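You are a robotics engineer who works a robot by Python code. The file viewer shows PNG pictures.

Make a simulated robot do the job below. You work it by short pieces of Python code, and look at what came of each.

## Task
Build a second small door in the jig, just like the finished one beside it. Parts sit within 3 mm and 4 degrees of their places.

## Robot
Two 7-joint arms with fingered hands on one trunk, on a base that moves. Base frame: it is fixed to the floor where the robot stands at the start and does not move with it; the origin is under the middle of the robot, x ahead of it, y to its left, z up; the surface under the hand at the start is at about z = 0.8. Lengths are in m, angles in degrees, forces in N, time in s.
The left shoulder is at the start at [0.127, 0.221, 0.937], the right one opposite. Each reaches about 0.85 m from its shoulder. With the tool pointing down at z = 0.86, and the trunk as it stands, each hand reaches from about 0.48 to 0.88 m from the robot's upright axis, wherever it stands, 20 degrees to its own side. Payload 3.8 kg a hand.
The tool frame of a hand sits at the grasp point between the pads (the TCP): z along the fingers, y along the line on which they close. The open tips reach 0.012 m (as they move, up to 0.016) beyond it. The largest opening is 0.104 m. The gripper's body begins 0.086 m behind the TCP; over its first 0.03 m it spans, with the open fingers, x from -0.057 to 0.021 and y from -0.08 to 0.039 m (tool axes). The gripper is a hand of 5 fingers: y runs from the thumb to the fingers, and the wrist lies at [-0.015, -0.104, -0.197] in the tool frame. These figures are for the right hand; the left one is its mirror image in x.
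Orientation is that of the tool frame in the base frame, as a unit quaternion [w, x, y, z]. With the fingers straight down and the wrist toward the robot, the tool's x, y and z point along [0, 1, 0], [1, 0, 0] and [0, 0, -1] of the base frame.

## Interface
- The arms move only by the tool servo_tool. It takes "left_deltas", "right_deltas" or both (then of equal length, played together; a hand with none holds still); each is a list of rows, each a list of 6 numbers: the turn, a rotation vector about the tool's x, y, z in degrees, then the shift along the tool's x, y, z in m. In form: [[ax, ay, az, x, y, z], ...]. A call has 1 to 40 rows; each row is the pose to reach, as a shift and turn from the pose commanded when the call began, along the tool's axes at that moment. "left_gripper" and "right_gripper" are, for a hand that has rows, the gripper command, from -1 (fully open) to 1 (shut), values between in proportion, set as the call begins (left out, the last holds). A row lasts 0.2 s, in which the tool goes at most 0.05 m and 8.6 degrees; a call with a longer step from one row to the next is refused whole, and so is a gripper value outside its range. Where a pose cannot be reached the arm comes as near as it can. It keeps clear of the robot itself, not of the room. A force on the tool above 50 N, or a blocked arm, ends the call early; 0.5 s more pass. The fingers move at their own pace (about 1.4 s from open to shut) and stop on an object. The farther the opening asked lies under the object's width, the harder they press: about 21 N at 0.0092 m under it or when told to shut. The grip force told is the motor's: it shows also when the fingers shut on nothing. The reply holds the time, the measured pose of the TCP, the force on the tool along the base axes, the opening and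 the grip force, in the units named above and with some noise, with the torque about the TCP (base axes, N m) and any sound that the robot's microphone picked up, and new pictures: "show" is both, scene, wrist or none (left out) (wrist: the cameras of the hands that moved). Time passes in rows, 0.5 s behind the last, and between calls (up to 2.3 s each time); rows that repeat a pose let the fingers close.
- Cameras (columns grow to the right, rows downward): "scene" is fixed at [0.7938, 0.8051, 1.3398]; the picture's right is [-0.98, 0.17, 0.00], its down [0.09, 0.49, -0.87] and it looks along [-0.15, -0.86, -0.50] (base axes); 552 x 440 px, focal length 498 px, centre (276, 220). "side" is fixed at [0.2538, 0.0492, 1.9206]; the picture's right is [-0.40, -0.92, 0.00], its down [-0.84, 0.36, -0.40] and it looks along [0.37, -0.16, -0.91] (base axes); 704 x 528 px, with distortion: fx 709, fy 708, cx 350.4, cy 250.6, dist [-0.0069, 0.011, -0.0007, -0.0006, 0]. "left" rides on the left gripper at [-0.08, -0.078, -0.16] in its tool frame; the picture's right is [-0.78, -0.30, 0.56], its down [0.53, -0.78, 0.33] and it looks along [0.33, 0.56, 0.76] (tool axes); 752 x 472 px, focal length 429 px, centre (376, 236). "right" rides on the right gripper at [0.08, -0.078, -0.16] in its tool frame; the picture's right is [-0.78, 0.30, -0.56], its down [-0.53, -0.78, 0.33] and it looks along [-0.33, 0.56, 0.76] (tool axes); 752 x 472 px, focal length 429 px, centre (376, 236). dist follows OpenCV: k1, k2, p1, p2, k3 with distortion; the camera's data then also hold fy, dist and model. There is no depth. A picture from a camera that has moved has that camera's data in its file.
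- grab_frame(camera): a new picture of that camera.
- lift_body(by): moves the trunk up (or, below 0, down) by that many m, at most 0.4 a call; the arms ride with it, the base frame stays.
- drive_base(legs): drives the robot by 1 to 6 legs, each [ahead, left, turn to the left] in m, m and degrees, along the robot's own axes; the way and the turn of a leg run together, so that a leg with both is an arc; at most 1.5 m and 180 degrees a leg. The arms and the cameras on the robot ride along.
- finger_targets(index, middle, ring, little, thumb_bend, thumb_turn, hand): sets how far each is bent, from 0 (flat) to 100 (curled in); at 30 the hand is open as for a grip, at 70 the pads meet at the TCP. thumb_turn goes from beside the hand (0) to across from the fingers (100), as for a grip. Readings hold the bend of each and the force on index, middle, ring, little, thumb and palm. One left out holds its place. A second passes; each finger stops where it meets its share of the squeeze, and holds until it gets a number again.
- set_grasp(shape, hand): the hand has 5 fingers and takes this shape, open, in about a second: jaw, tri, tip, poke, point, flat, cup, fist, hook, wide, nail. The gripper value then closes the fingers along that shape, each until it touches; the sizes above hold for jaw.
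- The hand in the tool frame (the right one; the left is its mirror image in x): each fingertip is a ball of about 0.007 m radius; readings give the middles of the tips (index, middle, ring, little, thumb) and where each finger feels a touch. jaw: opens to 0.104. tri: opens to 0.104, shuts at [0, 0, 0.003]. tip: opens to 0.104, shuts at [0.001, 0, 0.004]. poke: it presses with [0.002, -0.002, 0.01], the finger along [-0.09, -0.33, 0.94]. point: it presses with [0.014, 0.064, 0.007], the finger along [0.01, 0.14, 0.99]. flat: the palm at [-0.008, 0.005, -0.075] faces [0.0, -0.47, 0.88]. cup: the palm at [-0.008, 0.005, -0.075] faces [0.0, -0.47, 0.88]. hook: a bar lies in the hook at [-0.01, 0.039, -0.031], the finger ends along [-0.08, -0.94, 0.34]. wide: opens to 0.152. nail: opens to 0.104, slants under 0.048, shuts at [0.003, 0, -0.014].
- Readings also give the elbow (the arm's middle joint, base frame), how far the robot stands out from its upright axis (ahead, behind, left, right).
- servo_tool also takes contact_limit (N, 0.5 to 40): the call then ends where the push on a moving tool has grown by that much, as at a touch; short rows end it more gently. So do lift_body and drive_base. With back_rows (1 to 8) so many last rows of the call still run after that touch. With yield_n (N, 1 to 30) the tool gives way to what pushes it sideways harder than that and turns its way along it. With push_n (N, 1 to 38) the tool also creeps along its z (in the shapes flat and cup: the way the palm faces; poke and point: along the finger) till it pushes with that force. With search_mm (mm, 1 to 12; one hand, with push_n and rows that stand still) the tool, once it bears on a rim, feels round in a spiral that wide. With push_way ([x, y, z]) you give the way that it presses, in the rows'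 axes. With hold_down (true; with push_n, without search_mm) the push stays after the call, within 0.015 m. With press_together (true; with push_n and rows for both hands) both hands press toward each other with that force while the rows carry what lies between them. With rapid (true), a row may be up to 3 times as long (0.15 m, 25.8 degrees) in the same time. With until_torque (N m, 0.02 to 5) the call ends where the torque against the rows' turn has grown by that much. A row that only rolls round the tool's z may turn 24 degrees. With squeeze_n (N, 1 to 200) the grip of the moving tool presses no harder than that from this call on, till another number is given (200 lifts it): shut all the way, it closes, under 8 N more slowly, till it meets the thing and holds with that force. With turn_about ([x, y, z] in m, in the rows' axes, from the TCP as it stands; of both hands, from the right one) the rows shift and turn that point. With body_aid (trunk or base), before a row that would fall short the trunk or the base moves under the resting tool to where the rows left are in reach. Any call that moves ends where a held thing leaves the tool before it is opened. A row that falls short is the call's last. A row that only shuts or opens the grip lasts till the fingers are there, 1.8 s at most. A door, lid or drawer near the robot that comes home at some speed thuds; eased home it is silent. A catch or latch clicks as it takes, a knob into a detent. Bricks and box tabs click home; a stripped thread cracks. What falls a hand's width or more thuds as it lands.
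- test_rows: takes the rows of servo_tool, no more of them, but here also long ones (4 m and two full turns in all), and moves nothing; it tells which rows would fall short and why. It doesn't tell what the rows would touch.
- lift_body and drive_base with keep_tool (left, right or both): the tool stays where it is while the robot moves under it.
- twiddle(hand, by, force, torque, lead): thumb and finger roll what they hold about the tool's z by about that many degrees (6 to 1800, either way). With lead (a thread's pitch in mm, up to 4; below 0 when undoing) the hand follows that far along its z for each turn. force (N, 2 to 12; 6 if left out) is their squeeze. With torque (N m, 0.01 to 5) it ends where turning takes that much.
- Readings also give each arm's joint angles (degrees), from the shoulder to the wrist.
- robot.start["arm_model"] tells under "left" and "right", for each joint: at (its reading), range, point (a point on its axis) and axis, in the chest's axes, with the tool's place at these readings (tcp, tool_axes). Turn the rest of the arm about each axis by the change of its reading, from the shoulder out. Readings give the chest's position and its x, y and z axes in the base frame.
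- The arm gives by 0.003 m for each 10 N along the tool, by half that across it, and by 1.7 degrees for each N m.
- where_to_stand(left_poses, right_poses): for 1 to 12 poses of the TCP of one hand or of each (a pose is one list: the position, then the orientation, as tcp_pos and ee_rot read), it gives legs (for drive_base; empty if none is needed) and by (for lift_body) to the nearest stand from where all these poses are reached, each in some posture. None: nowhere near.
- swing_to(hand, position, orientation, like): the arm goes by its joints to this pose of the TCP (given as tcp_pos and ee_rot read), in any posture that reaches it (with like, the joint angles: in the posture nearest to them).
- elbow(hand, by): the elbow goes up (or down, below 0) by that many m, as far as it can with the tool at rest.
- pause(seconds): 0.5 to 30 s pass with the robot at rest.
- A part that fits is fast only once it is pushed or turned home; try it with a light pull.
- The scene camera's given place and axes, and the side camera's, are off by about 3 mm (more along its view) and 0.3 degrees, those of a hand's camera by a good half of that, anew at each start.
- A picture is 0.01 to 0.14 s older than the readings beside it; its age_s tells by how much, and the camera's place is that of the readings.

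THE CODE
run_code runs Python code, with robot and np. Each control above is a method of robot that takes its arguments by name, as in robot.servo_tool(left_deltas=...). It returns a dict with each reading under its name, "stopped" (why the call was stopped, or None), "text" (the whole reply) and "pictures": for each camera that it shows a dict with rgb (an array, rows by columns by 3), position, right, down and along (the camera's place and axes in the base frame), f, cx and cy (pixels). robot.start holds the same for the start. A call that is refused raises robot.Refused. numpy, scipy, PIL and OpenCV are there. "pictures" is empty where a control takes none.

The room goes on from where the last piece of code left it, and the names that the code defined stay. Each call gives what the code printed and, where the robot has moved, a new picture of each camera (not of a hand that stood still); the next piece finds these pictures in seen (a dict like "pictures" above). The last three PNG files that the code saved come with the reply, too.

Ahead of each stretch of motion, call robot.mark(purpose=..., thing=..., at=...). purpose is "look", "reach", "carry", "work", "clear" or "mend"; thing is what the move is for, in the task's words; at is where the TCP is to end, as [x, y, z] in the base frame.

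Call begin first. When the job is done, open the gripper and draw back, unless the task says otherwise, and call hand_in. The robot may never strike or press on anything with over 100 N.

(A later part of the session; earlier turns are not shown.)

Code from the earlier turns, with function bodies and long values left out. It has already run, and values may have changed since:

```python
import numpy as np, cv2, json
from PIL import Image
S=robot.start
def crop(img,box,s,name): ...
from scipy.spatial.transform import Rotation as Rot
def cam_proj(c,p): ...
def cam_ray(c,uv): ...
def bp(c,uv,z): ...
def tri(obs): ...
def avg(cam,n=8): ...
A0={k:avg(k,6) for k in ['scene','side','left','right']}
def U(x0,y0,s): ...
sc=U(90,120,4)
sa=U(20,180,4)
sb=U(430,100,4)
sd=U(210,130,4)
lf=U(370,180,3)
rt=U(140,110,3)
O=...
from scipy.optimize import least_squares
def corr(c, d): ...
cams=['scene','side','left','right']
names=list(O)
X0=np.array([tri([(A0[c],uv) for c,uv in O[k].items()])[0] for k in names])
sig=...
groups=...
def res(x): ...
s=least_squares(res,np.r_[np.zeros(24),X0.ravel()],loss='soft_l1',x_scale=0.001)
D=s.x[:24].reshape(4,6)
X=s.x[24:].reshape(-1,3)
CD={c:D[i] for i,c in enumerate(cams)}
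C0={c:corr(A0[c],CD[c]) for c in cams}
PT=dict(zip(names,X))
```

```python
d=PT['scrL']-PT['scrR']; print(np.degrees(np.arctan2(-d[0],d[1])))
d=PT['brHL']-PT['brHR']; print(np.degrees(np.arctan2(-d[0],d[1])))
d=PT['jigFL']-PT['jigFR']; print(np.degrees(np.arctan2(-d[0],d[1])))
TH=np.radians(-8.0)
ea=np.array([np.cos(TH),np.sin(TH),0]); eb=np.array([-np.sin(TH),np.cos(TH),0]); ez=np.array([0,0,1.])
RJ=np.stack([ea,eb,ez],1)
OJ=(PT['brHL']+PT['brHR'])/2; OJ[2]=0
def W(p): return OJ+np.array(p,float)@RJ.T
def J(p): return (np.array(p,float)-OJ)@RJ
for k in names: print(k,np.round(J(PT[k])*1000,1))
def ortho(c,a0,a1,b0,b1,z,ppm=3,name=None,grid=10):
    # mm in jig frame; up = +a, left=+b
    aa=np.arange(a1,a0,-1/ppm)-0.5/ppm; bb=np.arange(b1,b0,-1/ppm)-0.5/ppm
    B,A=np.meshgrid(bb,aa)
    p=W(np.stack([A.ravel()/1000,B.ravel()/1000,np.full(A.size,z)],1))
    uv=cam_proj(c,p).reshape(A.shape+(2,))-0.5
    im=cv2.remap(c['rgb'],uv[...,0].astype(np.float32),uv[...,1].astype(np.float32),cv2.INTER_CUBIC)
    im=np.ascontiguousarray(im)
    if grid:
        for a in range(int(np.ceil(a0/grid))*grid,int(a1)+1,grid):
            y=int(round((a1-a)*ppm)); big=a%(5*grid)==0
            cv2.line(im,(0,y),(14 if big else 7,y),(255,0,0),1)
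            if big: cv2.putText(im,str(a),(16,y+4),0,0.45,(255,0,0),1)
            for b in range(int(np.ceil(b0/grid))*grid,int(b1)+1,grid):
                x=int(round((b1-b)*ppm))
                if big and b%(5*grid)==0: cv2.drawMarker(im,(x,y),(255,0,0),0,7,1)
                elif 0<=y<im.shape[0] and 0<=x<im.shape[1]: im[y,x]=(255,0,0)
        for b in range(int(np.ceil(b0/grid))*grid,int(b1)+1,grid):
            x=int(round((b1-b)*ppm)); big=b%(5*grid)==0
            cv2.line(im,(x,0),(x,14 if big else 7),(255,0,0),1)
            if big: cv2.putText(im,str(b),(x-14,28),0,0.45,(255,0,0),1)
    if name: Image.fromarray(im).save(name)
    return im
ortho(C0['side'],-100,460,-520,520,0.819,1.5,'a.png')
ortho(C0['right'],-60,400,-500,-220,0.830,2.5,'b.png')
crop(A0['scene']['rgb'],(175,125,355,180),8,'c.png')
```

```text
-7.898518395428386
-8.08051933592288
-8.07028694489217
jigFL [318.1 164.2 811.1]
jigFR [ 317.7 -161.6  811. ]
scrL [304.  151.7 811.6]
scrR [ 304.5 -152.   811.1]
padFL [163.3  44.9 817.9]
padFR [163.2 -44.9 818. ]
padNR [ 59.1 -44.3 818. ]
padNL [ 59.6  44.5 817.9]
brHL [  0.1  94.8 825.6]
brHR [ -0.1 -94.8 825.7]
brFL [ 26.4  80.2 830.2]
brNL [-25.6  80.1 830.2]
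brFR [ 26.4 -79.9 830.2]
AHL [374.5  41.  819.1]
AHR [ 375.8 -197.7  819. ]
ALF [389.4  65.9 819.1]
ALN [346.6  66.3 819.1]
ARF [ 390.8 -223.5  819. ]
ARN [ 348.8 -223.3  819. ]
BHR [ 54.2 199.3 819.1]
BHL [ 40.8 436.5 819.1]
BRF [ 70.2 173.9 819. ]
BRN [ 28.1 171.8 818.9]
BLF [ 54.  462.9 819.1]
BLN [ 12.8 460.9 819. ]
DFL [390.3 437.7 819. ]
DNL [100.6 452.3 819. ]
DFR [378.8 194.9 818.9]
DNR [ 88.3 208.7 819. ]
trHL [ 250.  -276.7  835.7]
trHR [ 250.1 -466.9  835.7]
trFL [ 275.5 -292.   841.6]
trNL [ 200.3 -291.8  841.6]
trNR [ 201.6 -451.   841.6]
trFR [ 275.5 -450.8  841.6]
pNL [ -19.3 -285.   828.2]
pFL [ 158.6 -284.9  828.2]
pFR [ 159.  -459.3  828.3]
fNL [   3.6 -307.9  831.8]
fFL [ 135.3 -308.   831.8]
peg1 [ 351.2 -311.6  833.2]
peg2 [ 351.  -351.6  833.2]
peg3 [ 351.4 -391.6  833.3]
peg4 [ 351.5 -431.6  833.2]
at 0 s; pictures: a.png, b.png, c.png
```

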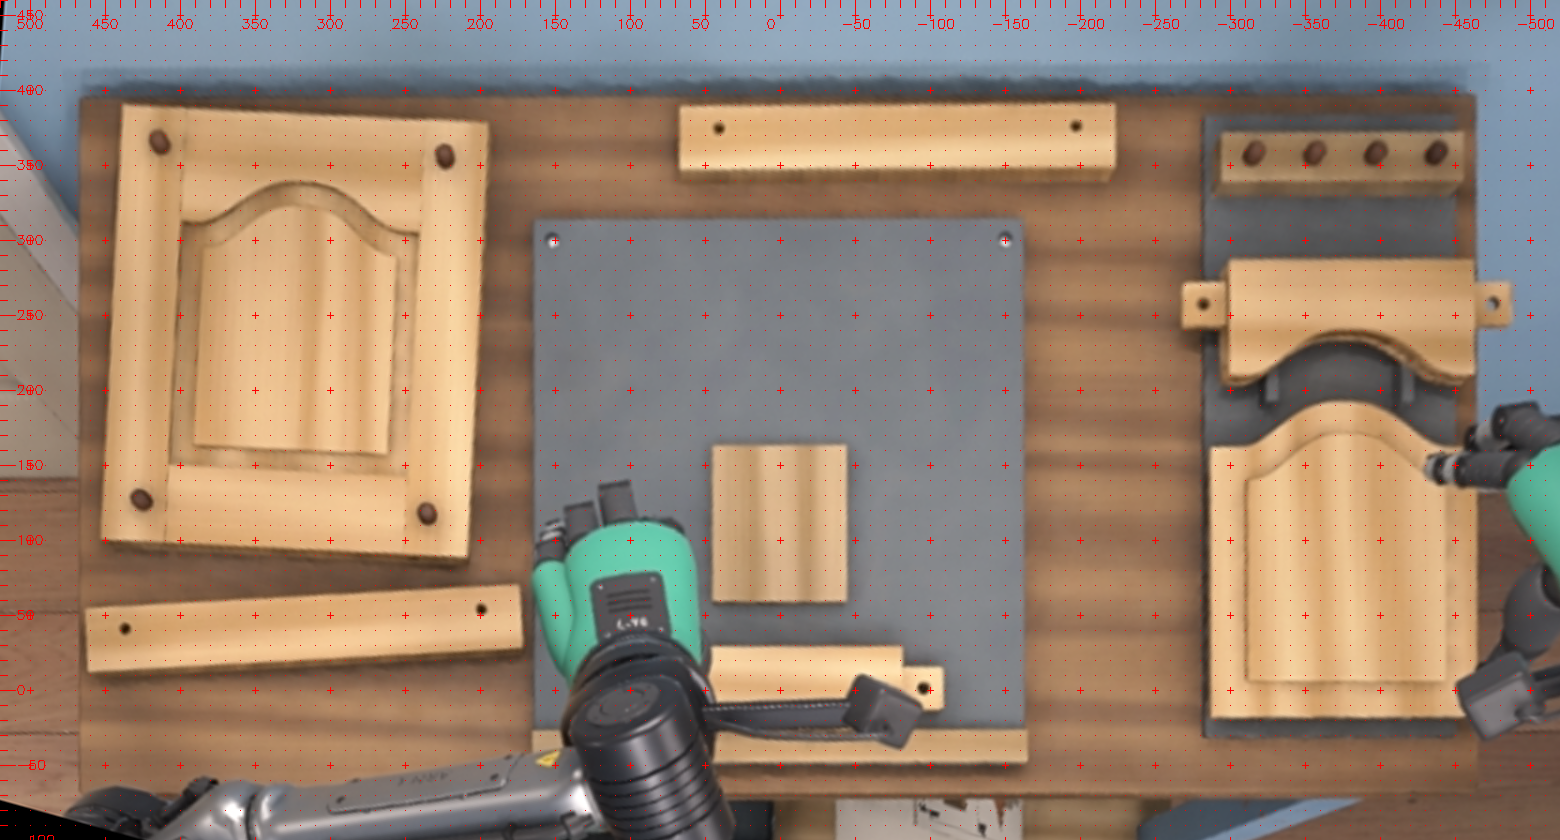

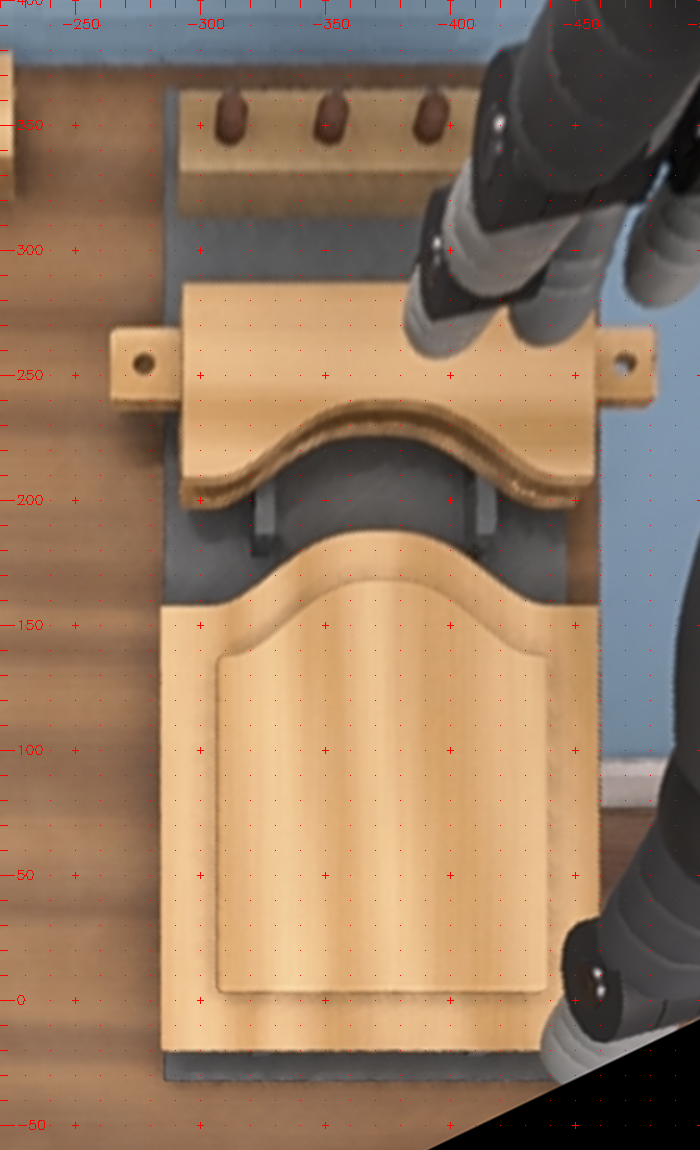

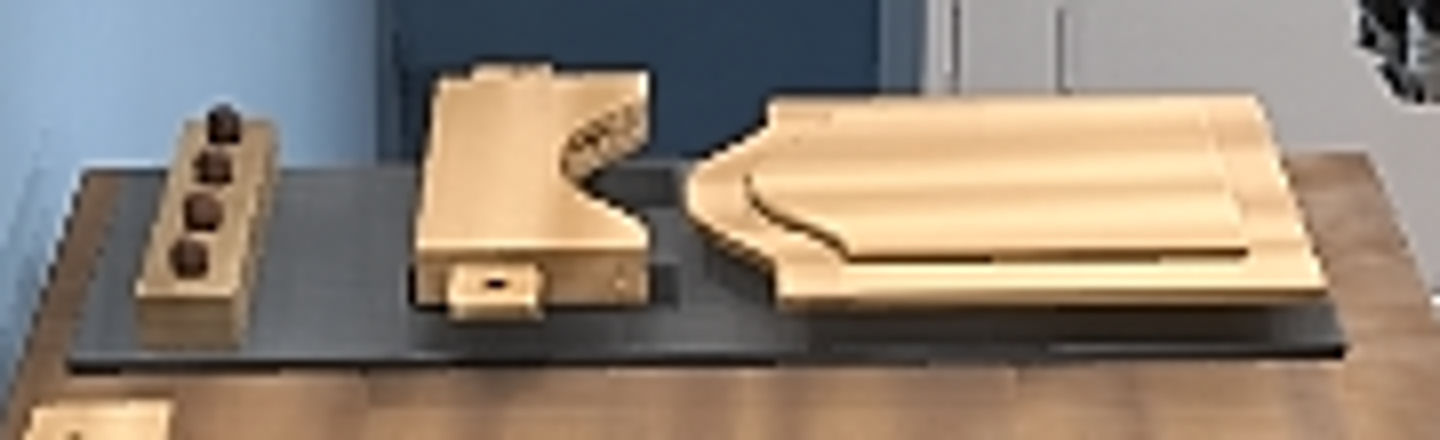

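```python
crop(A0['scene']['rgb'],(30,0,290,140),5,'a.png')
im1=Image.fromarray(A0['side']['rgb'][20:110,0:110]).resize((660,540),Image.BICUBIC)
im2=Image.fromarray(A0['side']['rgb'][0:150,580:704]).resize((620,750),Image.BICUBIC)
im=Image.new('RGB',(1290,750)); im.paste(im1,(0,0)); im.paste(im2,(670,0)); im.save('b.png')
crop(A0['scene']['rgb'],(270,180,410,410),6,'c.png')
```

```text
at 0 s; pictures: a.png, b.png, c.png
```

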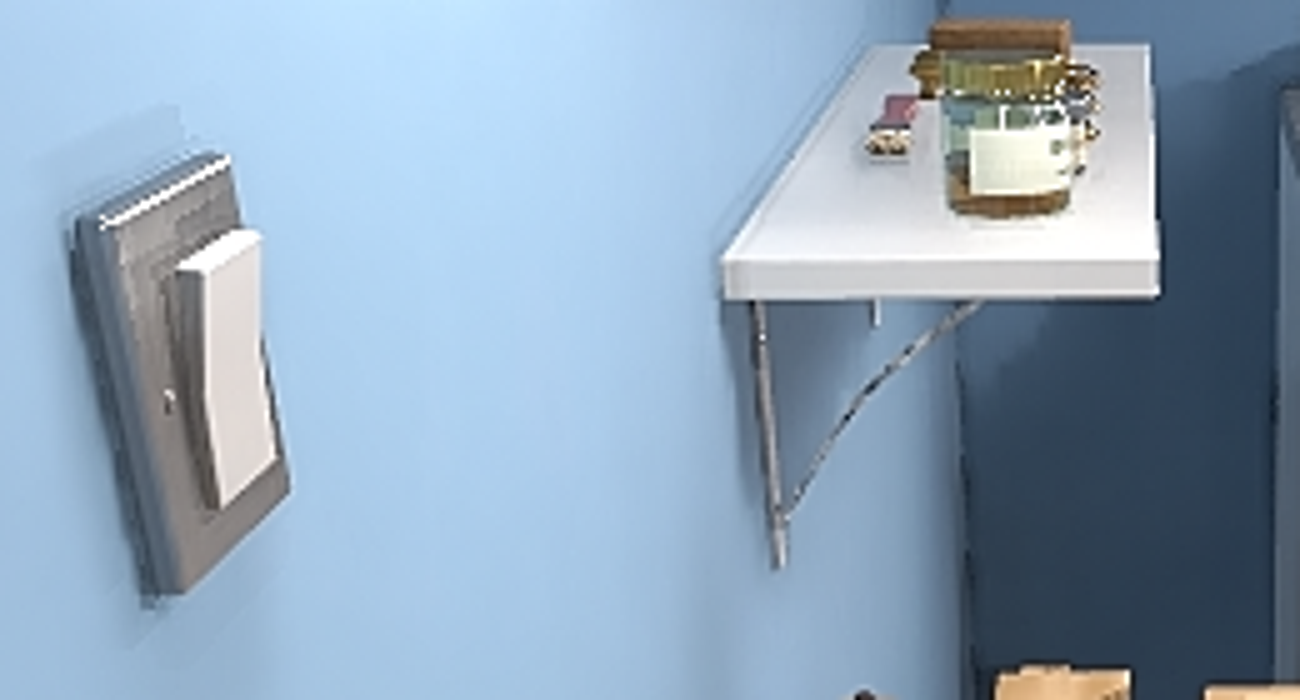

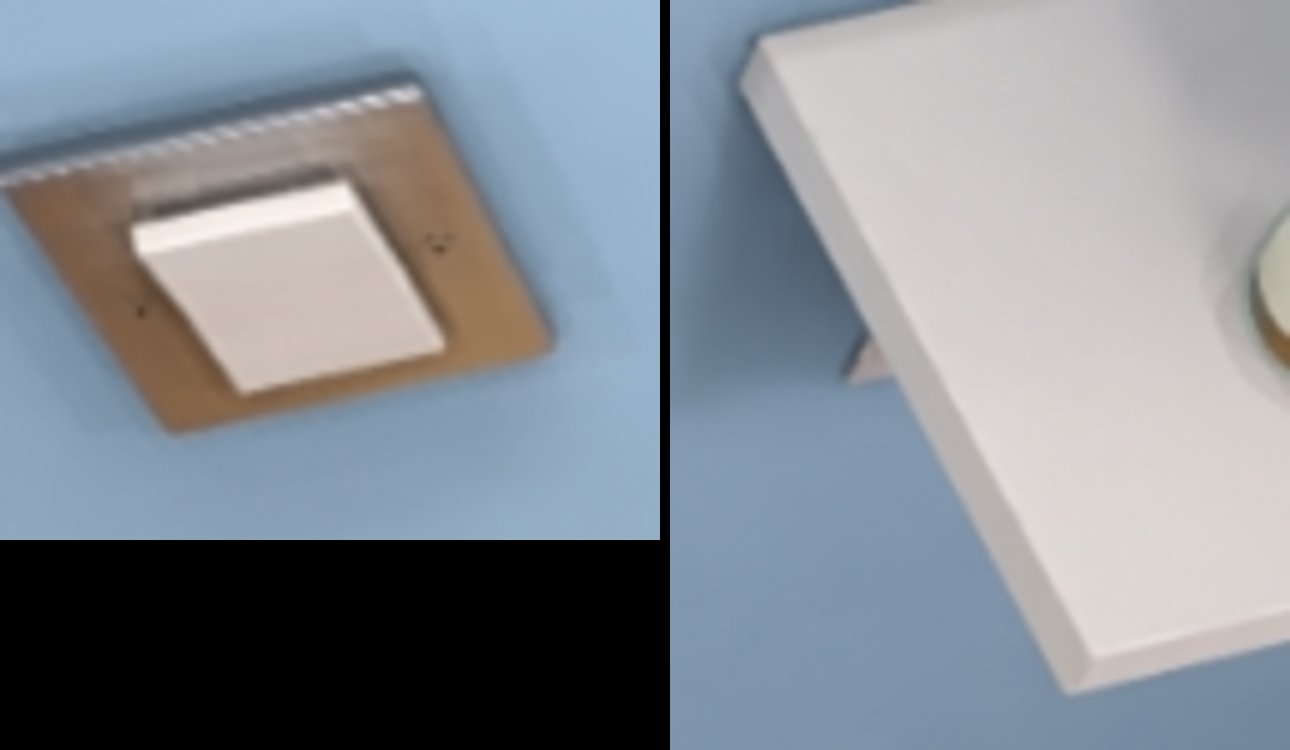

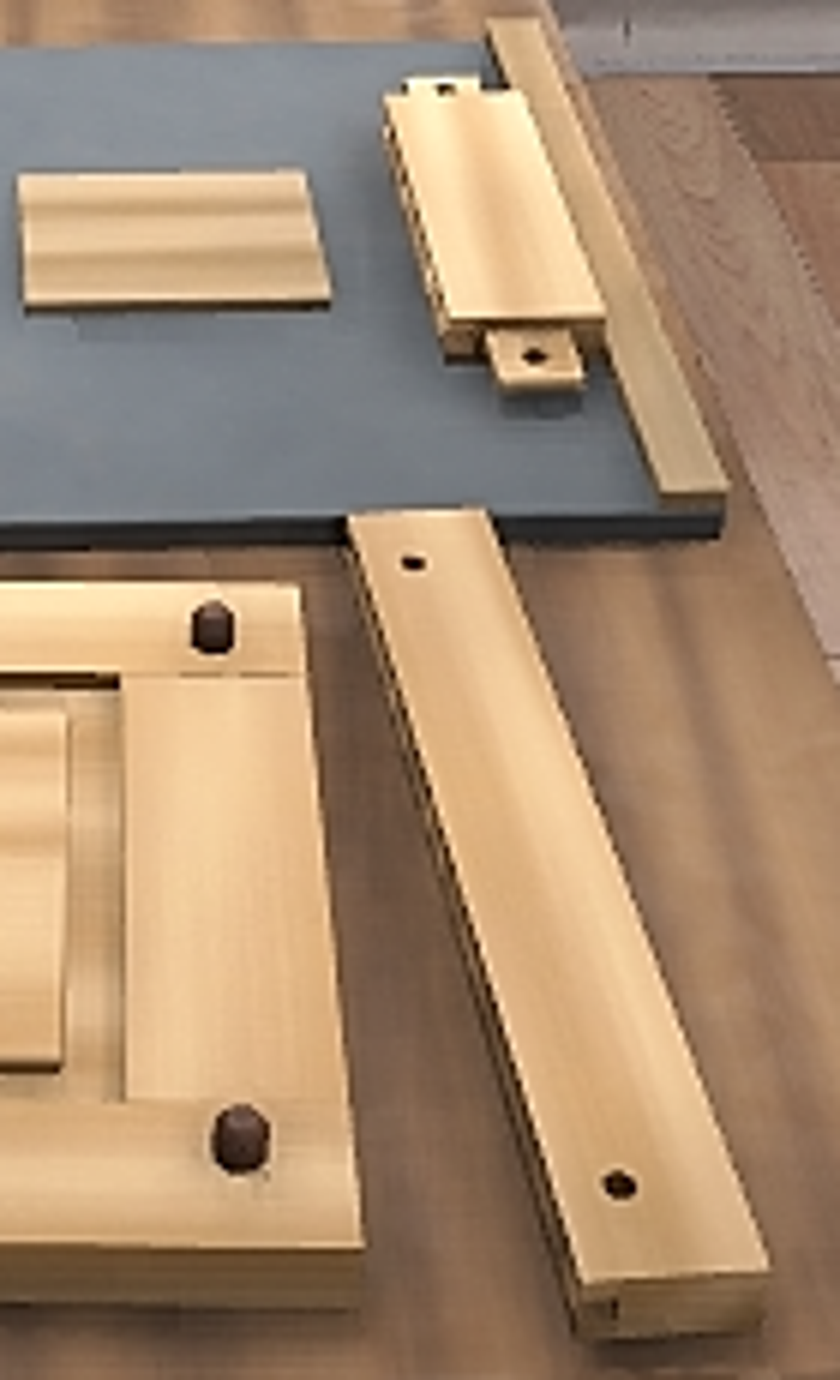

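```python
s5=U(30,0,5); sh=lambda X,Y:(580+(X-670)/5,Y/5); sw=U(0,20,6); s6=U(270,180,6)
for n,o in {'shelfBack':{'scene':s5(724,260),'side':sh(762,40)},'shelfFront':{'scene':s5(1158,260),'side':sh(1094,660)},'shelfFrontLow':{'scene':s5(1158,298),'side':sh(1070,695)},
 'brk':{'scene':s5(778,570),'side':sh(842,384)},'sw':{'scene':s5(215,152),'side':sw(412,72)},
 'fenceNL':{'scene':s6(728,490),'left':lf(255,721)},'fenceFL':{'scene':s6(662,492),'left':lf(235,651)},'fenceFR':{'scene':s6(486,19),'side':sd(1012,973)},
 'tabFR':{'scene':sc(383,105),'side':sb(443,60)},'tabNR':{'scene':sc(1025,97),'side':sb(873,990)},
 'trayFL':{'scene':sc(374,198),'side':sb(83,172),'right':rt(640,38)},'trayNL':{'scene':sc(1012,192),'side':sb(418,1025),'right':rt(35,797)},
 'tenFL':{'left':lf(357,460),'scene':s6(497,378)},'tenNL':{'left':lf(390,550),'scene':s6(586,376)},
 'blkFL':{'scene':sc(407,167),'side':sb(116,189),'right':rt(650,47)},'blkNL':{'scene':sc(457,167),'side':sb(137,244),'right':rt(620,84)},
 }.items():
    p,r=tri([(C0[c],uv) for c,uv in o.items()]); print(n,np.round(J(p)*1000,1),np.ravel(r))
print('robot',J([0.0036,-0.0006,0]))
AM=S['arm_model']
def fk(h,q,full=False):
    m=AM[h]; R=np.eye(3); t=np.zeros(3); pts=[]
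    for i in range(7):
        a=np.array(m['axis'][i]); a=a/np.linalg.norm(a); p=np.array(m['point'][i])
        pts.append(R@p+t)
        Ri=Rot.from_rotvec(a*np.radians(q[i]-m['at'][i])).as_matrix()
        t=R@(p-Ri@p)+t; R=R@Ri
    P=R@np.array(m['tcp'])+t; Rt=R@np.array(m['tool_axes']).T
    return (P,Rt,pts) if full else (P,Rt)
CH=np.array(S['chest position']); CR=np.array(S['chest axes']).T
for h in ['left','right']:
    P_,R_,pts=fk(h,AM[h]['at'],True); print(CH+CR@P_,S[h+'_tcp_pos'],CH+CR@pts[3],S[h+'_elbow']); print(CR@R_)
crop(A0['right']['rgb'],(335,115,425,195),10,'a.png')
crop(A0['scene']['rgb'],(120,350,160,385),20,'b.png')
```

```text
shelfBack [ 419.1 -504.6 1060.4] [-0.2 -0.2  0.1  0.5]
shelfFront [ 182.4 -505.1 1059.1] [-0.2 -0.1  0.   0.5]
shelfFrontLow [ 182.9 -506.9 1038.6] [-0.3 -0.2  0.1  0.7]
brk [ 420.7 -610.6  852. ] [ 0.   0.  -0.  -0.1]
sw [ 418.   254.4 1236.7] [-0.6 -0.5  0.3  0.7]
fenceNL [-47.7 164.2 819.2] [-0.1 -0.   0.   0.3]
fenceFL [-27.4 164.7 819.2] [-0.1 -0.   0.   0.2]
fenceFR [ -26.9 -163.   821.8] [-0.  -0.  -0.   0.1]
tabFR [ 408.2 -473.6  798.9] [-0.1 -0.   0.   0.1]
tabNR [ -64.2 -473.5  800.3] [-0.4 -0.1  0.   0.7]
trayFL [ 389.9 -287.8  806.2] [ 0.1  0.3  0.6  0.1  0.1 -0.9]
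trayNL [ -28.  -287.5  805.9] [ 0.2  0.1  0.1 -0.2  0.2 -0.4]
tenFL [ 13.7 107.6 824.7] [-0.  -0.2  0.1  0. ]
tenNL [-14.4 106.8 824.7] [ 0.   0.5 -0.2 -0.1]
blkFL [ 367.2 -292.5  826. ] [ 0.1  0.2  0.4 -0.3 -0.3 -0.4]
blkNL [ 335.8 -291.9  826.4] [-0.3  0.   0.6  0.4 -0.3 -0.6]
robot [-0.4816  0.0029  0.    ]
[0.4698 0.0191 1.0493] [0.4691, 0.0178, 1.0485] [0.3684 0.316  1.0765] [0.3656, 0.3156, 1.0717]
[[-0.      1.     -0.0001]
 [ 1.      0.0001 -0.    ]
 [ 0.     -0.0001 -1.    ]]
[ 0.4344 -0.39    1.0875] [0.4346, -0.3903, 1.0863] [ 0.0911 -0.4787  1.0703] [0.0941, -0.4811, 1.0698]
[[ 0.0003  1.     -0.0003]
 [ 1.     -0.0003  0.0003]
 [ 0.0003 -0.0003 -1.    ]]
at 0 s; pictures: a.png, b.png
```

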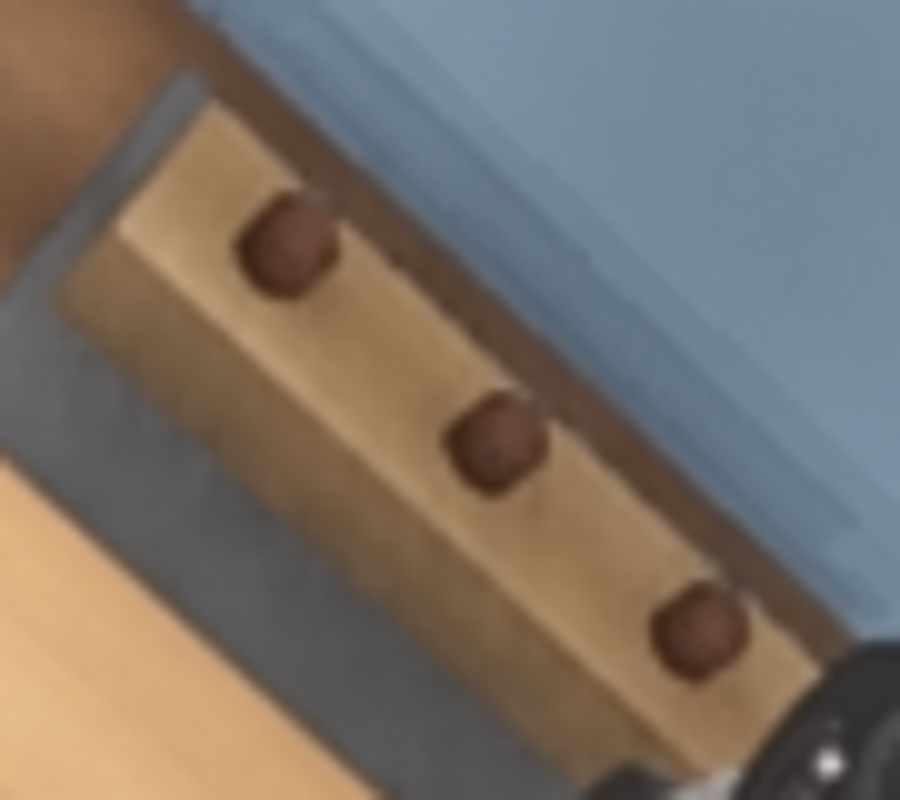

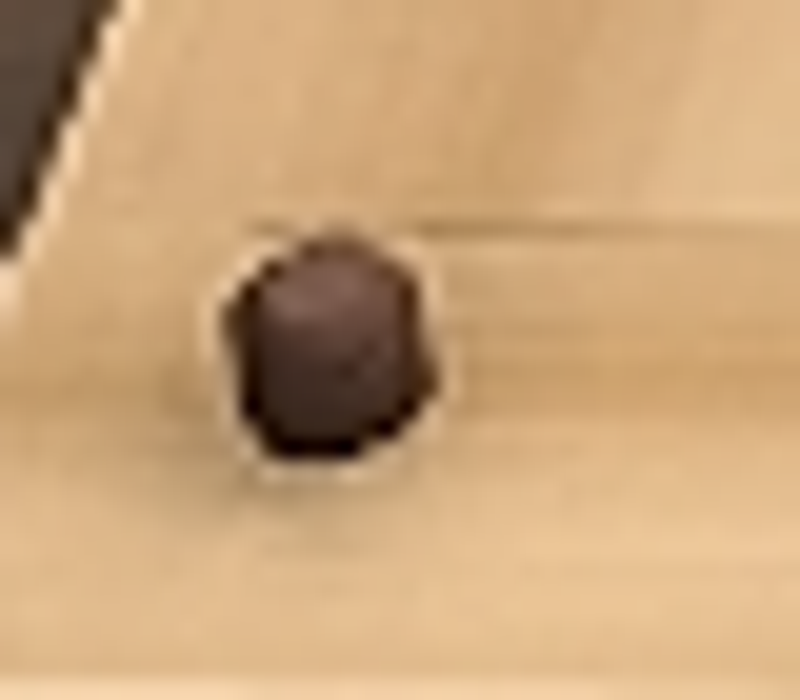

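```python
RDEF=np.array([[0,1,0],[1,0,0],[0,0,-1.]])
def ori(yaw=0,pitch=0,roll=0):
    # yaw about up; pitch>0: wrist leans back (fingers point forward); roll>0: fingers point to the hand's left
    return RJ@Rot.from_euler('z',yaw,degrees=True).as_matrix()@Rot.from_euler('x',roll,degrees=True).as_matrix()@Rot.from_euler('y',-pitch,degrees=True).as_matrix()@RDEF
def Wm(a,b,z): return W([a/1000,b/1000,z/1000])
def quat(R):
    q=Rot.from_matrix(R).as_quat(); return [q[3],q[0],q[1],q[2]]
def Rq(q): return Rot.from_quat([q[1],q[2],q[3],q[0]]).as_matrix()
def pl(p,R): return [float(x) for x in list(p)+quat(R)]
RP={'pp':(Wm(76,-469,828),ori(0,0,15)),'pl':(Wm(115,-97,823),ori(0,0,15)),'tr':(Wm(252,-371,834),ori()),'trl':(Wm(265,0,824),ori()),
'A':(Wm(369,-79,813),ori(0,10)),'Al':(Wm(119,-131,824),ori(90,10)),'p1':(Wm(351,-311,836),ori()),'p4':(Wm(351,-431,836),ori(-20)),
'h1':(Wm(0,-95,840),ori(20)),'h2':(Wm(0,95,840),ori(45)),'h3':(Wm(238,95,840),ori(20))}
LP={'pp':(Wm(76,-275,828),ori(0,0,-15)),'pl':(Wm(115,97,823),ori(0,0,-15)),'B':(Wm(41,317,813),ori(3)),'Bl':(Wm(119,131,824),ori(-90))}
r=robot.where_to_stand(left_poses=[pl(*v) for v in LP.values()],right_poses=[pl(*v) for v in RP.values()])
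print(r['text'])
def chest_for(ba,bb,hd):
    # base at jig coords (mm), heading (deg, jig frame)
    Rb=RJ@Rot.from_euler('z',hd,degrees=True).as_matrix(); pb=Wm(ba,bb,0)
    return pb+Rb@(CH-np.array([0.0036,-0.0006,0])),Rb@CR
def ik(h,p,R,ch,n=12,seed=None):
    cp,cR=ch; pt=cR.T@(p-cp); Rt=cR.T@R
    rg=np.array(AM[h]['range']); mid=rg.mean(1); half=(rg[:,1]-rg[:,0])/2
    def f(q):
        P,Rr=fk(h,q); return np.r_[(P-pt)*1000,np.degrees(Rot.from_matrix(Rr@Rt.T).as_rotvec())*3,0.7*((q-mid)/half)**3]
    best=[]
    rs=np.random.RandomState(0)
    for i in range(n):
        q0=np.clip(np.array(seed if seed is not None else AM[h]['at'])+(rs.randn(7)*25 if i else 0),rg[:,0]+1,rg[:,1]-1)
        s=least_squares(f,q0,bounds=(rg[:,0],rg[:,1]),max_nfev=60)
        best.append((s.cost,s.x,np.linalg.norm(s.fun[:6])))
    best.sort(key=lambda x:x[0]); q=best[0][1]
    return q,best[0][2],np.min(np.minimum(q-rg[:,0],rg[:,1]-q)),cp+cR@fk(h,q,True)[2][3]
for st in [(-482,-180,0),(-450,-180,0)]:
    ch=chest_for(*st); print(st)
    for h,PP in (('left',LP),('right',RP)):
        for k,(p,R) in PP.items():
            q,e,m,el=ik(h,p,R,ch,2); print(h,k,np.round(q),'err %.1f margin %.0f'%(e,m),np.round(J(el)*1000))
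```

```text
legs: [[0.075, -0.15, 0.0]]
by: 0.1
(-482, -180, 0)
left pp [122.  20. -84. 106.  62. -81.  93.] err 0.0 margin 34 [-76. 114. 976.]
left pl [ 95.  76. -56. 113.  80. -67.  41.] err 0.0 margin 31 [-264.  321.  922.]
left B [ 86. 104. -55. 108.  92. -59.  11.] err 0.0 margin 36 [-391.  332.  974.]
left Bl [111.  59. -70.  73. 119. -95. -70.] err 0.0 margin 20 [-181.  278.  937.]
right pp [ 13.  99.  21. 120.  92. -56.  41.] err 0.0 margin 24 [-319. -686.  986.]
right pl [-57. 147.  90. 110.  62. -63.  90.] err 38.4 margin 0 [-100. -534.  976.]
right tr [-40. 141.  68.  80.  86. -59.  44.] err 0.0 margin 6 [-132. -561. 1032.]
right trl [-64. 147.  90.  99.  48. -42.  81.] err 172.9 margin 0 [ -97. -534.  943.]
right A [-66. 147.  89.  87.  37. -35.  77.] err 159.7 margin 0 [ -97. -534.  934.]
right Al [-59. 147.  90.  87. 126. -53. -44.] err 16.0 margin 0 [ -98. -534.  967.]
right p1 [-58. 147.  90.  68.  69. -54.  42.] err 50.7 margin 0 [ -99. -534.  969.]
right p4 [-57. 147.  90.  57.  66. -64.  49.] err 27.7 margin 0 [ -99. -534.  974.]
right h1 [-47. 147.  90. 125.  71. -69.  78.] err 37.7 margin 0 [-110. -534. 1019.]
right h2 [-60. 147.  90. 122.  56. -35.  63.] err 154.1 margin 0 [ -98. -534.  960.]
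right h3 [-65. 147.  90. 103.  45. -30.  73.] err 219.5 margin 0 [ -97. -534.  940.]
(-450, -180, 0)
left pp [124.  21. -85. 112.  63. -83.  98.] err 0.0 margin 32 [-46. 118. 986.]
left pl [ 90.  82. -51. 120.  82. -66.  43.] err 0.0 margin 24 [-261.  329.  928.]
left B [ 95. 110. -63. 113.  94. -59.   9.] err 0.0 margin 31 [-391.  326.  975.]
left Bl [109.  65. -68.  83. 121. -93. -67.] err 0.0 margin 22 [-177.  296.  933.]
right pp [ 60.  96. -23. 126.  90. -59.  41.] err 0.0 margin 18 [-314. -691.  968.]
right pl [-55. 147.  90. 115.  62. -66.  94.] err 32.8 margin 0 [ -69. -534.  982.]
right tr [-36. 137.  65.  89.  84. -60.  49.] err 0.0 margin 10 [-119. -580. 1041.]
right trl [-63. 147.  90. 102.  49. -45.  82.] err 161.4 margin 0 [ -65. -534.  947.]
right A [-66. 147.  89.  90.  38. -39.  77.] err 143.2 margin 0 [ -65. -534.  934.]
right Al [-58. 147.  90.  91. 125. -54. -40.] err 3.0 margin 0 [ -67. -534.  972.]
right p1 [-57. 147.  90.  71.  70. -60.  43.] err 32.8 margin 0 [ -67. -534.  975.]
right p4 [-56. 147.  90.  59.  67. -71.  49.] err 8.9 margin 0 [ -68. -534.  979.]
right h1 [-45. 147.  90. 129.  73. -70.  82.] err 37.3 margin 0 [ -82. -534. 1030.]
right h2 [-60. 147.  90. 126.  56. -36.  66.] err 152.3 margin 0 [ -66. -534.  964.]
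right h3 [-64. 147.  90. 105.  46. -32.  74.] err 208.5 margin 0 [ -65. -534.  942.]
at 0 s; pictures: scene, side
```

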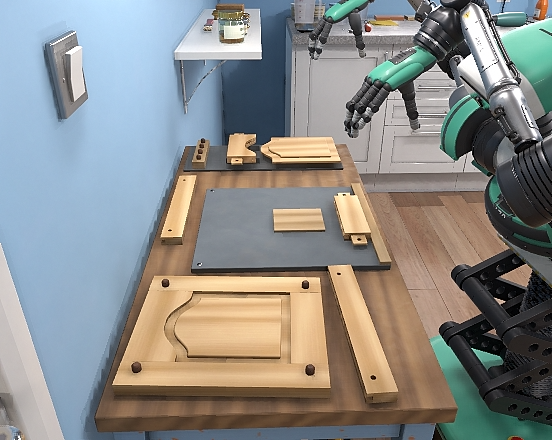

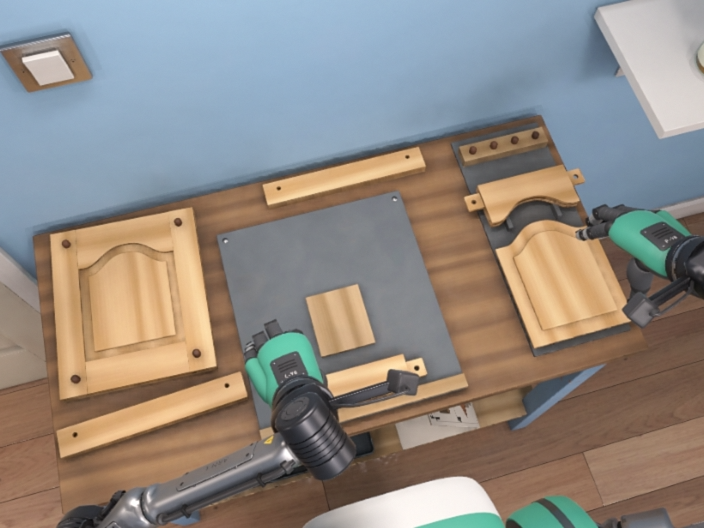

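```python
for st in [(-470,-170,0),(-440,-170,0)]:
    ch=chest_for(*st); print(st)
    for h,PP in (('left',LP),('right',RP)):
        for k,(p,R) in PP.items():
            q,e,m,el=ik(h,p,R,ch,1,seed=[100,60,-60,100,80,-75,50]); print(h,k,np.round(q),'err %.1f margin %.0f'%(e,m),np.round(J(el)*1000))
print(S['text'])
```

```text
(-470, -170, 0)
left pp [124.  18. -86. 107.  63. -81.  96.] err 0.0 margin 34 [-63. 117. 986.]
left pl [ 95.  77. -56. 116.  80. -68.  44.] err 0.0 margin 28 [-258.  333.  923.]
left B [ 76. 109. -48. 111.  96. -54.  12.] err 0.0 margin 33 [-393.  336. 1000.]
left Bl [110.  61. -69.  78. 119. -93. -68.] err 0.0 margin 22 [-178.  294.  934.]
right pp [ 72.  89. -33. 121.  87. -64.  39.] err 0.0 margin 23 [-314. -681.  941.]
right pl [123.  24. -87. 104.  64. -76.  89.] err 0.0 margin 39 [ -70. -481.  981.]
right tr [113.  43. -72.  84.  64. -78.  39.] err 0.0 margin 37 [-112. -567.  940.]
right trl [124. -23. -90.  24.  68. -69.  51.] err 10.5 margin 0 [ -92. -248.  978.]
right A [119. -21. -89.  11.  62. -51.  42.] err 18.9 margin 2 [ -84. -257.  956.]
right Al [104.  27. -65.  85. 106. -71. -37.] err 0.0 margin 44 [ -77. -500.  899.]
right p1 [116.  14. -68.  40.  58. -71.  25.] err 0.0 margin 37 [ -56. -431.  955.]
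right p4 [116.  22. -68.  41.  51. -76.  37.] err 0.0 margin 39 [ -65. -474.  954.]
right h1 [130.  22. -85. 119.  72. -85.  79.] err 0.0 margin 25 [ -75. -473. 1015.]
right h2 [126.  -9. -83.  84.  72. -72.  52.] err 0.0 margin 14 [ -68. -316.  997.]
right h3 [125. -23. -90.  32.  74. -58.  41.] err 33.2 margin 0 [ -92. -248.  982.]
(-440, -170, 0)
left pp [125.  19. -86. 112.  64. -83. 100.] err 0.0 margin 32 [-35. 119. 990.]
left pl [ 90.  83. -51. 122.  82. -67.  45.] err 0.0 margin 22 [-255.  340.  929.]
left B [ 91. 113. -60. 116.  95. -57.  11.] err 0.0 margin 28 [-392.  332.  986.]
left Bl [107.  66. -67.  87. 121. -92. -65.] err 0.0 margin 23 [-174.  310.  931.]
right pp [ 77.  98. -40. 127.  92. -59.  39.] err 0.0 margin 17 [-320. -681.  969.]
right pl [121.  25. -84. 110.  62. -81.  92.] err 0.0 margin 34 [ -40. -485.  970.]
right tr [114.  48. -74.  92.  65. -79.  44.] err 0.0 margin 36 [ -98. -586.  942.]
right trl [122. -20. -84.  33.  61. -76.  55.] err 0.0 margin 3 [ -55. -260.  975.]
right A [118. -22. -78.  12.  51. -57.  41.] err 1.0 margin 1 [ -57. -252.  961.]
right Al [102.  31. -64.  93. 104. -70. -32.] err 0.0 margin 45 [ -55. -516.  893.]
right p1 [115.  22. -72.  57.  60. -74.  33.] err 0.0 margin 41 [ -35. -475.  949.]
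right p4 [116.  32. -73.  58.  56. -78.  44.] err 0.0 margin 37 [ -52. -518.  951.]
right h1 [132.  22. -85. 124.  73. -86.  84.] err 0.0 margin 20 [ -48. -471. 1025.]
right h2 [128.  -9. -83.  89.  72. -73.  58.] err 0.0 margin 14 [ -39. -316. 1004.]
right h3 [126. -23. -90.  36.  74. -62.  44.] err 21.4 margin 0 [ -63. -248.  987.]
t: 0.0
left_tcp_pos: [0.4691, 0.0178, 1.0485]
left_ee_rot: [-0.001, 0.707, 0.707, 0.0]
left_wrist_force: [-0.7, -0.7, -0.2]
left_moment: [-0.01, -0.04, -0.03]
left_opening: 0.1038
left_finger_force: 0.0
left_shape: jaw
left_bend: [30.0, 30.0, 30.0, 30.0, 30.0, 97.0]
left_finger forces: [0.0, 0.0, 0.0, 0.0, 0.1, 0.0]
left_fingertips: [[-0.0059, 0.0579, 0.0027], [0.0125, 0.0591, 0.0046], [0.0282, 0.06, -0.0005], [0.0436, 0.0574, -0.0187], [0.0, -0.0582, 0.0026]]
left_joint angles: [141.8, 23.8, -62.1, 102.9, 86.2, -115.2, 76.1]
left_elbow: [0.3656, 0.3156, 1.0717]
right_tcp_pos: [0.4346, -0.3903, 1.0863]
right_ee_rot: [0.001, 0.707, 0.707, 0.0]
right_wrist_force: [-0.4, 0.2, 0.4]
right_moment: [-0.04, 0.01, 0.0]
right_opening: 0.1039
right_finger_force: 0.1
right_shape: jaw
right_bend: [30.0, 30.0, 30.0, 30.0, 30.0, 97.0]
right_finger forces: [0.0, 0.0, 0.0, 0.0, 0.0, 0.0]
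right_fingertips: [[0.0055, 0.0579, 0.0039], [-0.0107, 0.0587, 0.0034], [-0.0281, 0.0595, 0.0002], [-0.0422, 0.0577, -0.0195], [0.0004, -0.0592, 0.002]]
right_joint angles: [51.5, 115.8, 18.9, 100.5, 116.4, -92.5, 17.6]
right_elbow: [0.0941, -0.4811, 1.0698]
trunk travel left (down, up): [-0.05, 0.406]
robot x, y, heading: [0.0036, -0.0006, 0.2]
stands out: [0.545, 0.317, 0.385, 0.553]
chest position: [0.0918, 0.0011, 0.9531]
chest axes: [[0.9097, 0.0, -0.4153], [0.0, 1.0, 0.0001], [0.4153, -0.0001, 0.9097]]
at 0 s; pictures: none, as the robot has not moved
```

```python
RP['h3']=(Wm(238,95,840),ori(35)); RP['trl']=(Wm(280,0,824),ori()); RP['p4']=(Wm(351,-431,836),ori(-15))
for st in [(-430,-120,0),(-430,-90,0),(-410,-110,0)]:
    ch=chest_for(*st); print(st)
    for h,PP in (('left',LP),('right',RP)):
        for k,(p,R) in PP.items():
            q,e,m,el=ik(h,p,R,ch,1,seed=[100,60,-60,100,80,-75,50]); print(h,k,np.round(q),'err %.1f margin %.0f'%(e,m),np.round(J(el)*1000))
```

```text
(-430, -120, 0)
left pp [126.   9. -87. 105.  64. -83. 103.] err 0.0 margin 32 [-19. 119. 999.]
left pl [ 97.  78. -58. 127.  76. -70.  55.] err 0.0 margin 17 [-219.  383.  926.]
left B [ 90. 115. -58. 126.  91. -57.  21.] err 0.0 margin 18 [-389.  379.  992.]
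left Bl [105.  65. -64.  94. 119. -88. -58.] err 0.0 margin 27 [-157.  356.  925.]
right pp [  2.  74.  45. 123.  85. -77.  28.] err 0.0 margin 21 [-311. -625.  871.]
right pl [119.  35. -82. 118.  63. -81.  90.] err 0.0 margin 26 [ -51. -483.  963.]
right tr [112.  55. -72.  94.  67. -77.  39.] err 0.0 margin 38 [-115. -562.  939.]
right trl [121.  -7. -84.  50.  60. -78.  59.] err 0.0 margin 16 [ -22. -274.  973.]
right A [114.  -0. -77.  47.  46. -67.  51.] err 0.0 margin 23 [ -14. -308.  942.]
right Al [ 97.  38. -58.  99. 105. -73. -34.] err 0.0 margin 42 [ -67. -500.  880.]
right p1 [114.  30. -71.  63.  62. -74.  31.] err 0.0 margin 41 [ -40. -463.  944.]
right p4 [114.  39. -70.  60.  59. -76.  35.] err 0.0 margin 39 [ -60. -500.  944.]
right h1 [131.  32. -83. 133.  75. -86.  82.] err 0.0 margin 11 [ -56. -471. 1016.]
right h2 [127.   1. -82. 102.  72. -75.  60.] err 0.0 margin 24 [ -21. -314. 1002.]
right h3 [122. -15. -81.  43.  75. -66.  25.] err 0.0 margin 8 [ -34. -236.  978.]
(-430, -90, 0)
left pp [127.   3. -87.  99.  64. -83. 104.] err 0.0 margin 26 [ -19.  119. 1000.]
left pl [102.  73. -63. 128.  73. -72.  61.] err 0.0 margin 16 [-196.  405.  926.]
left B [ 94. 112. -59. 130.  87. -60.  27.] err 0.0 margin 14 [-380.  413.  981.]
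left Bl [105.  62. -64.  96. 118. -86. -54.] err 0.0 margin 29 [-146.  379.  923.]
right pp [  2.  71.  47. 119.  86. -79.  23.] err 0.0 margin 25 [-314. -593.  862.]
right pl [118.  41. -80. 121.  63. -80.  87.] err 0.0 margin 23 [ -66. -478.  956.]
right tr [111.  58. -70.  93.  68. -76.  34.] err 0.0 margin 39 [-126. -542.  936.]
right trl [121.  -0. -84.  58.  60. -79.  60.] err 0.0 margin 23 [ -16. -278.  972.]
right A [113.   5. -75.  53.  45. -68.  50.] err 0.0 margin 28 [ -12. -308.  935.]
right Al [ 96.  42. -57. 100. 108. -75. -37.] err 0.0 margin 40 [ -80. -488.  880.]
right p1 [113.  33. -70.  63.  63. -74.  27.] err 0.0 margin 41 [ -46. -446.  942.]
right p4 [113.  40. -68.  58.  59. -75.  30.] err 0.0 margin 40 [ -65. -477.  942.]
right h1 [130.  39. -81. 136.  75. -86.  79.] err 0.0 margin 8 [ -71. -472. 1005.]
right h2 [126.   7. -82. 108.  72. -76.  60.] err 0.0 margin 30 [ -19. -313.  998.]
right h3 [121.  -7. -80.  53.  73. -68.  27.] err 0.0 margin 16 [ -22. -243.  973.]
(-410, -110, 0)
left pp [128.   7. -87. 106.  65. -84. 107.] err 0.0 margin 30 [  -1.  119. 1006.]
left pl [ 97.  80. -57. 132.  76. -70.  58.] err 0.0 margin 12 [-207.  396.  928.]
left B [ 99. 117. -64. 130.  90. -59.  21.] err 0.0 margin 14 [-386.  385.  979.]
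left Bl [103.  67. -62. 100. 119. -87. -55.] err 0.0 margin 28 [-149.  372.  923.]
right pp [ 96. 108. -60. 125. 101. -57.  24.] err 0.0 margin 19 [-345. -615.  972.]
right pl [120.  38. -82. 123.  63. -81.  92.] err 0.0 margin 21 [ -39. -485.  965.]
right tr [112.  59. -71.  99.  68. -78.  39.] err 0.0 margin 37 [-112. -566.  938.]
right trl [123.  -2. -86.  61.  62. -80.  64.] err 0.0 margin 21 [   2. -292.  979.]
right A [115.   6. -80.  58.  47. -70.  56.] err 0.0 margin 29 [   8. -331.  942.]
right Al [ 96.  42. -57. 104. 106. -73. -32.] err 0.0 margin 40 [ -59. -506.  878.]
right p1 [114.  36. -72.  71.  63. -75.  33.] err 0.0 margin 40 [ -32. -477.  944.]
right p4 [114.  44. -71.  68.  60. -77.  37.] err 0.0 margin 38 [ -56. -512.  943.]
right h1 [132.  34. -82. 137.  76. -87.  84.] err 0.0 margin 7 [ -41. -470. 1019.]
right h2 [128.   2. -82. 107.  72. -76.  64.] err 0.0 margin 25 [  -1. -311. 1007.]
right h3 [121.  -9. -81.  55.  72. -69.  31.] err 0.0 margin 14 [  -4. -255.  976.]
at 0 s; pictures: none, as the robot has not moved
```

```python
def emu(st,p,R):
    Rb=RJ@Rot.from_euler('z',st[2],degrees=True).as_matrix(); pb=Wm(st[0],st[1],0)
    R0=Rot.from_euler('z',0.2,degrees=True).as_matrix()
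    return pl(np.array([0.0036,-0.0006,0])+R0@Rb.T@(p-pb),R0@Rb.T@R)
for st in [(-440,-100,0),(-425,-100,0),(-430,-80,0)]:
    r=robot.where_to_stand(left_poses=[emu(st,*v) for v in LP.values()],right_poses=[emu(st,*v) for v in RP.values()])
    print(st,r['text'].replace('\n',' '))
st=(-435,-100,0)
for h,PP in (('left',LP),('right',RP)):
    for k,v in PP.items():
        r=robot.where_to_stand(**{h+'_poses':[emu(st,*v)]}); print(h,k,r['text'].replace('\n',' '))
```

```text
(-440, -100, 0) legs: [[0.075, -0.075, 0.0], [0.0, 0.0, 15.0]] by: 0.1
(-425, -100, 0) legs: [[0.075, -0.075, 0.0], [0.0, 0.0, 15.0]] by: 0.1
(-430, -80, 0) legs: [[0.0, -0.075, 0.0], [0.0, 0.0, 15.0]] by: 0.0
left pp legs: [] by: 0.0
left pl legs: [] by: 0.0
left B legs: [] by: 0.0
left Bl legs: [] by: 0.0
right pp legs: [] by: 0.0
right pl legs: [] by: 0.0
right tr legs: [] by: 0.0
right trl legs: [[0.075, 0.15, 0.0]] by: 0.0
right A legs: [[0.075, 0.075, 0.0]] by: 0.0
right Al legs: [] by: 0.0
right p1 legs: [[0.075, 0.0, 0.0]] by: 0.0
right p4 legs: [[0.075, -0.075, 0.0]] by: 0.0
right h1 legs: [] by: 0.0
right h2 legs: [] by: 0.0
right h3 legs: [[0.0, 0.075, 0.0], [0.0, 0.0, 15.0]] by: 0.0
at 0 s; pictures: scene, side
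```

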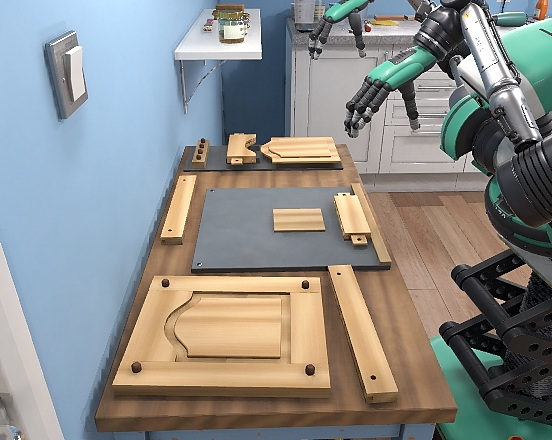

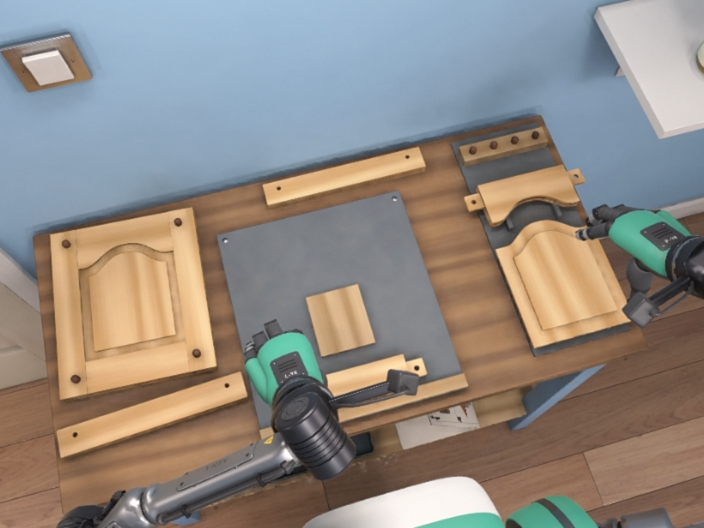

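```python
LAST=S
def cur(h,r=None):
    r=r or LAST
    return np.array(r[h+'_tcp_pos']),Rq(r[h+'_ee_rot'])
def row(p0,R0,p,R):
    return [float(x) for x in np.r_[np.degrees(Rot.from_matrix(R0.T@R).as_rotvec()),R0.T@(p-p0)]]
def emu2(st,p,R):
    l=emu(st,p,R); return np.array(l[:3]),Rq(l[3:])
for st in [(-430,-100,0),(-405,-100,0)]:
    for h,PP,seq in (('right',RP,['pp','pl','tr','trl','A','Al']),('right',RP,['pp','pl','p1','h3','p4','h2','h1']),('left',LP,['pp','pl','B','Bl'])):
        p0,R0=cur(h)
        r=robot.test_rows(**{h+'_deltas':[row(p0,R0,*emu2(st,*PP[k])) for k in seq]})
        print(st,h,seq,r['text'])
for uv in [(402,451),(524,414)]:
    for z in (0.3,0.45,0.6): print(uv,z,np.round(J(bp(C0['side'],uv,z))*1000))
```

```text
(-430, -100, 0) right ['pp', 'pl', 'tr', 'trl', 'A', 'Al'] every row is in reach
right fingertips at the last pose, as now bent (base frame): [[0.545, 0.027, 0.833], [0.562, 0.029, 0.832], [0.579, 0.028, 0.836], [0.594, 0.023, 0.854], [0.551, -0.088, 0.813]]
(-430, -100, 0) right ['pp', 'pl', 'p1', 'h3', 'p4', 'h2', 'h1'] right hand would fall short: row 6, 7 (row 6: the arm would meet the other arm; short by 0.176 m and 17.0 degrees; another posture of the arm reaches the last pose; with body_aid the robot looks for a place from which the rows are in reach)
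right fingertips at the last pose, as now bent (base frame): [[0.484, 0.031, 0.839], [0.491, 0.015, 0.838], [0.497, -0.001, 0.842], [0.5, -0.015, 0.861], [0.376, -0.015, 0.84]]
(-430, -100, 0) left ['pp', 'pl', 'B', 'Bl'] every row is in reach
left fingertips at the last pose, as now bent (base frame): [[0.546, 0.174, 0.822], [0.563, 0.173, 0.821], [0.58, 0.172, 0.825], [0.595, 0.175, 0.844], [0.551, 0.291, 0.822]]
(-405, -100, 0) right ['pp', 'pl', 'tr', 'trl', 'A', 'Al'] every row is in reach
right fingertips at the last pose, as now bent (base frame): [[0.52, 0.027, 0.833], [0.537, 0.029, 0.832], [0.554, 0.028, 0.836], [0.569, 0.023, 0.854], [0.526, -0.088, 0.813]]
(-405, -100, 0) right ['pp', 'pl', 'p1', 'h3', 'p4', 'h2', 'h1'] right hand would fall short: row 6, 7 (row 6: the arm would meet the other arm; short by 0.193 m and 18.0 degrees; another posture of the arm reaches the last pose; with body_aid the robot looks for a place from which the rows are in reach)
right fingertips at the last pose, as now bent (base frame): [[0.459, 0.031, 0.839], [0.466, 0.015, 0.838], [0.472, -0.001, 0.842], [0.475, -0.015, 0.861], [0.351, -0.015, 0.84]]
(-405, -100, 0) left ['pp', 'pl', 'B', 'Bl'] every row is in reach
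left fingertips at the last pose, as now bent (base frame): [[0.521, 0.174, 0.822], [0.538, 0.173, 0.821], [0.555, 0.172, 0.825], [0.57, 0.175, 0.844], [0.526, 0.291, 0.822]]
(402, 451) 0.3 [-55. -93. 300.]
(402, 451) 0.45 [-72. -76. 450.]
(402, 451) 0.6 [-90. -60. 600.]
(524, 414) 0.3 [ -51. -384.  300.]
(524, 414) 0.45 [ -69. -341.  450.]
(524, 414) 0.6 [ -86. -297.  600.]
at 0 s; pictures: scene, side
```

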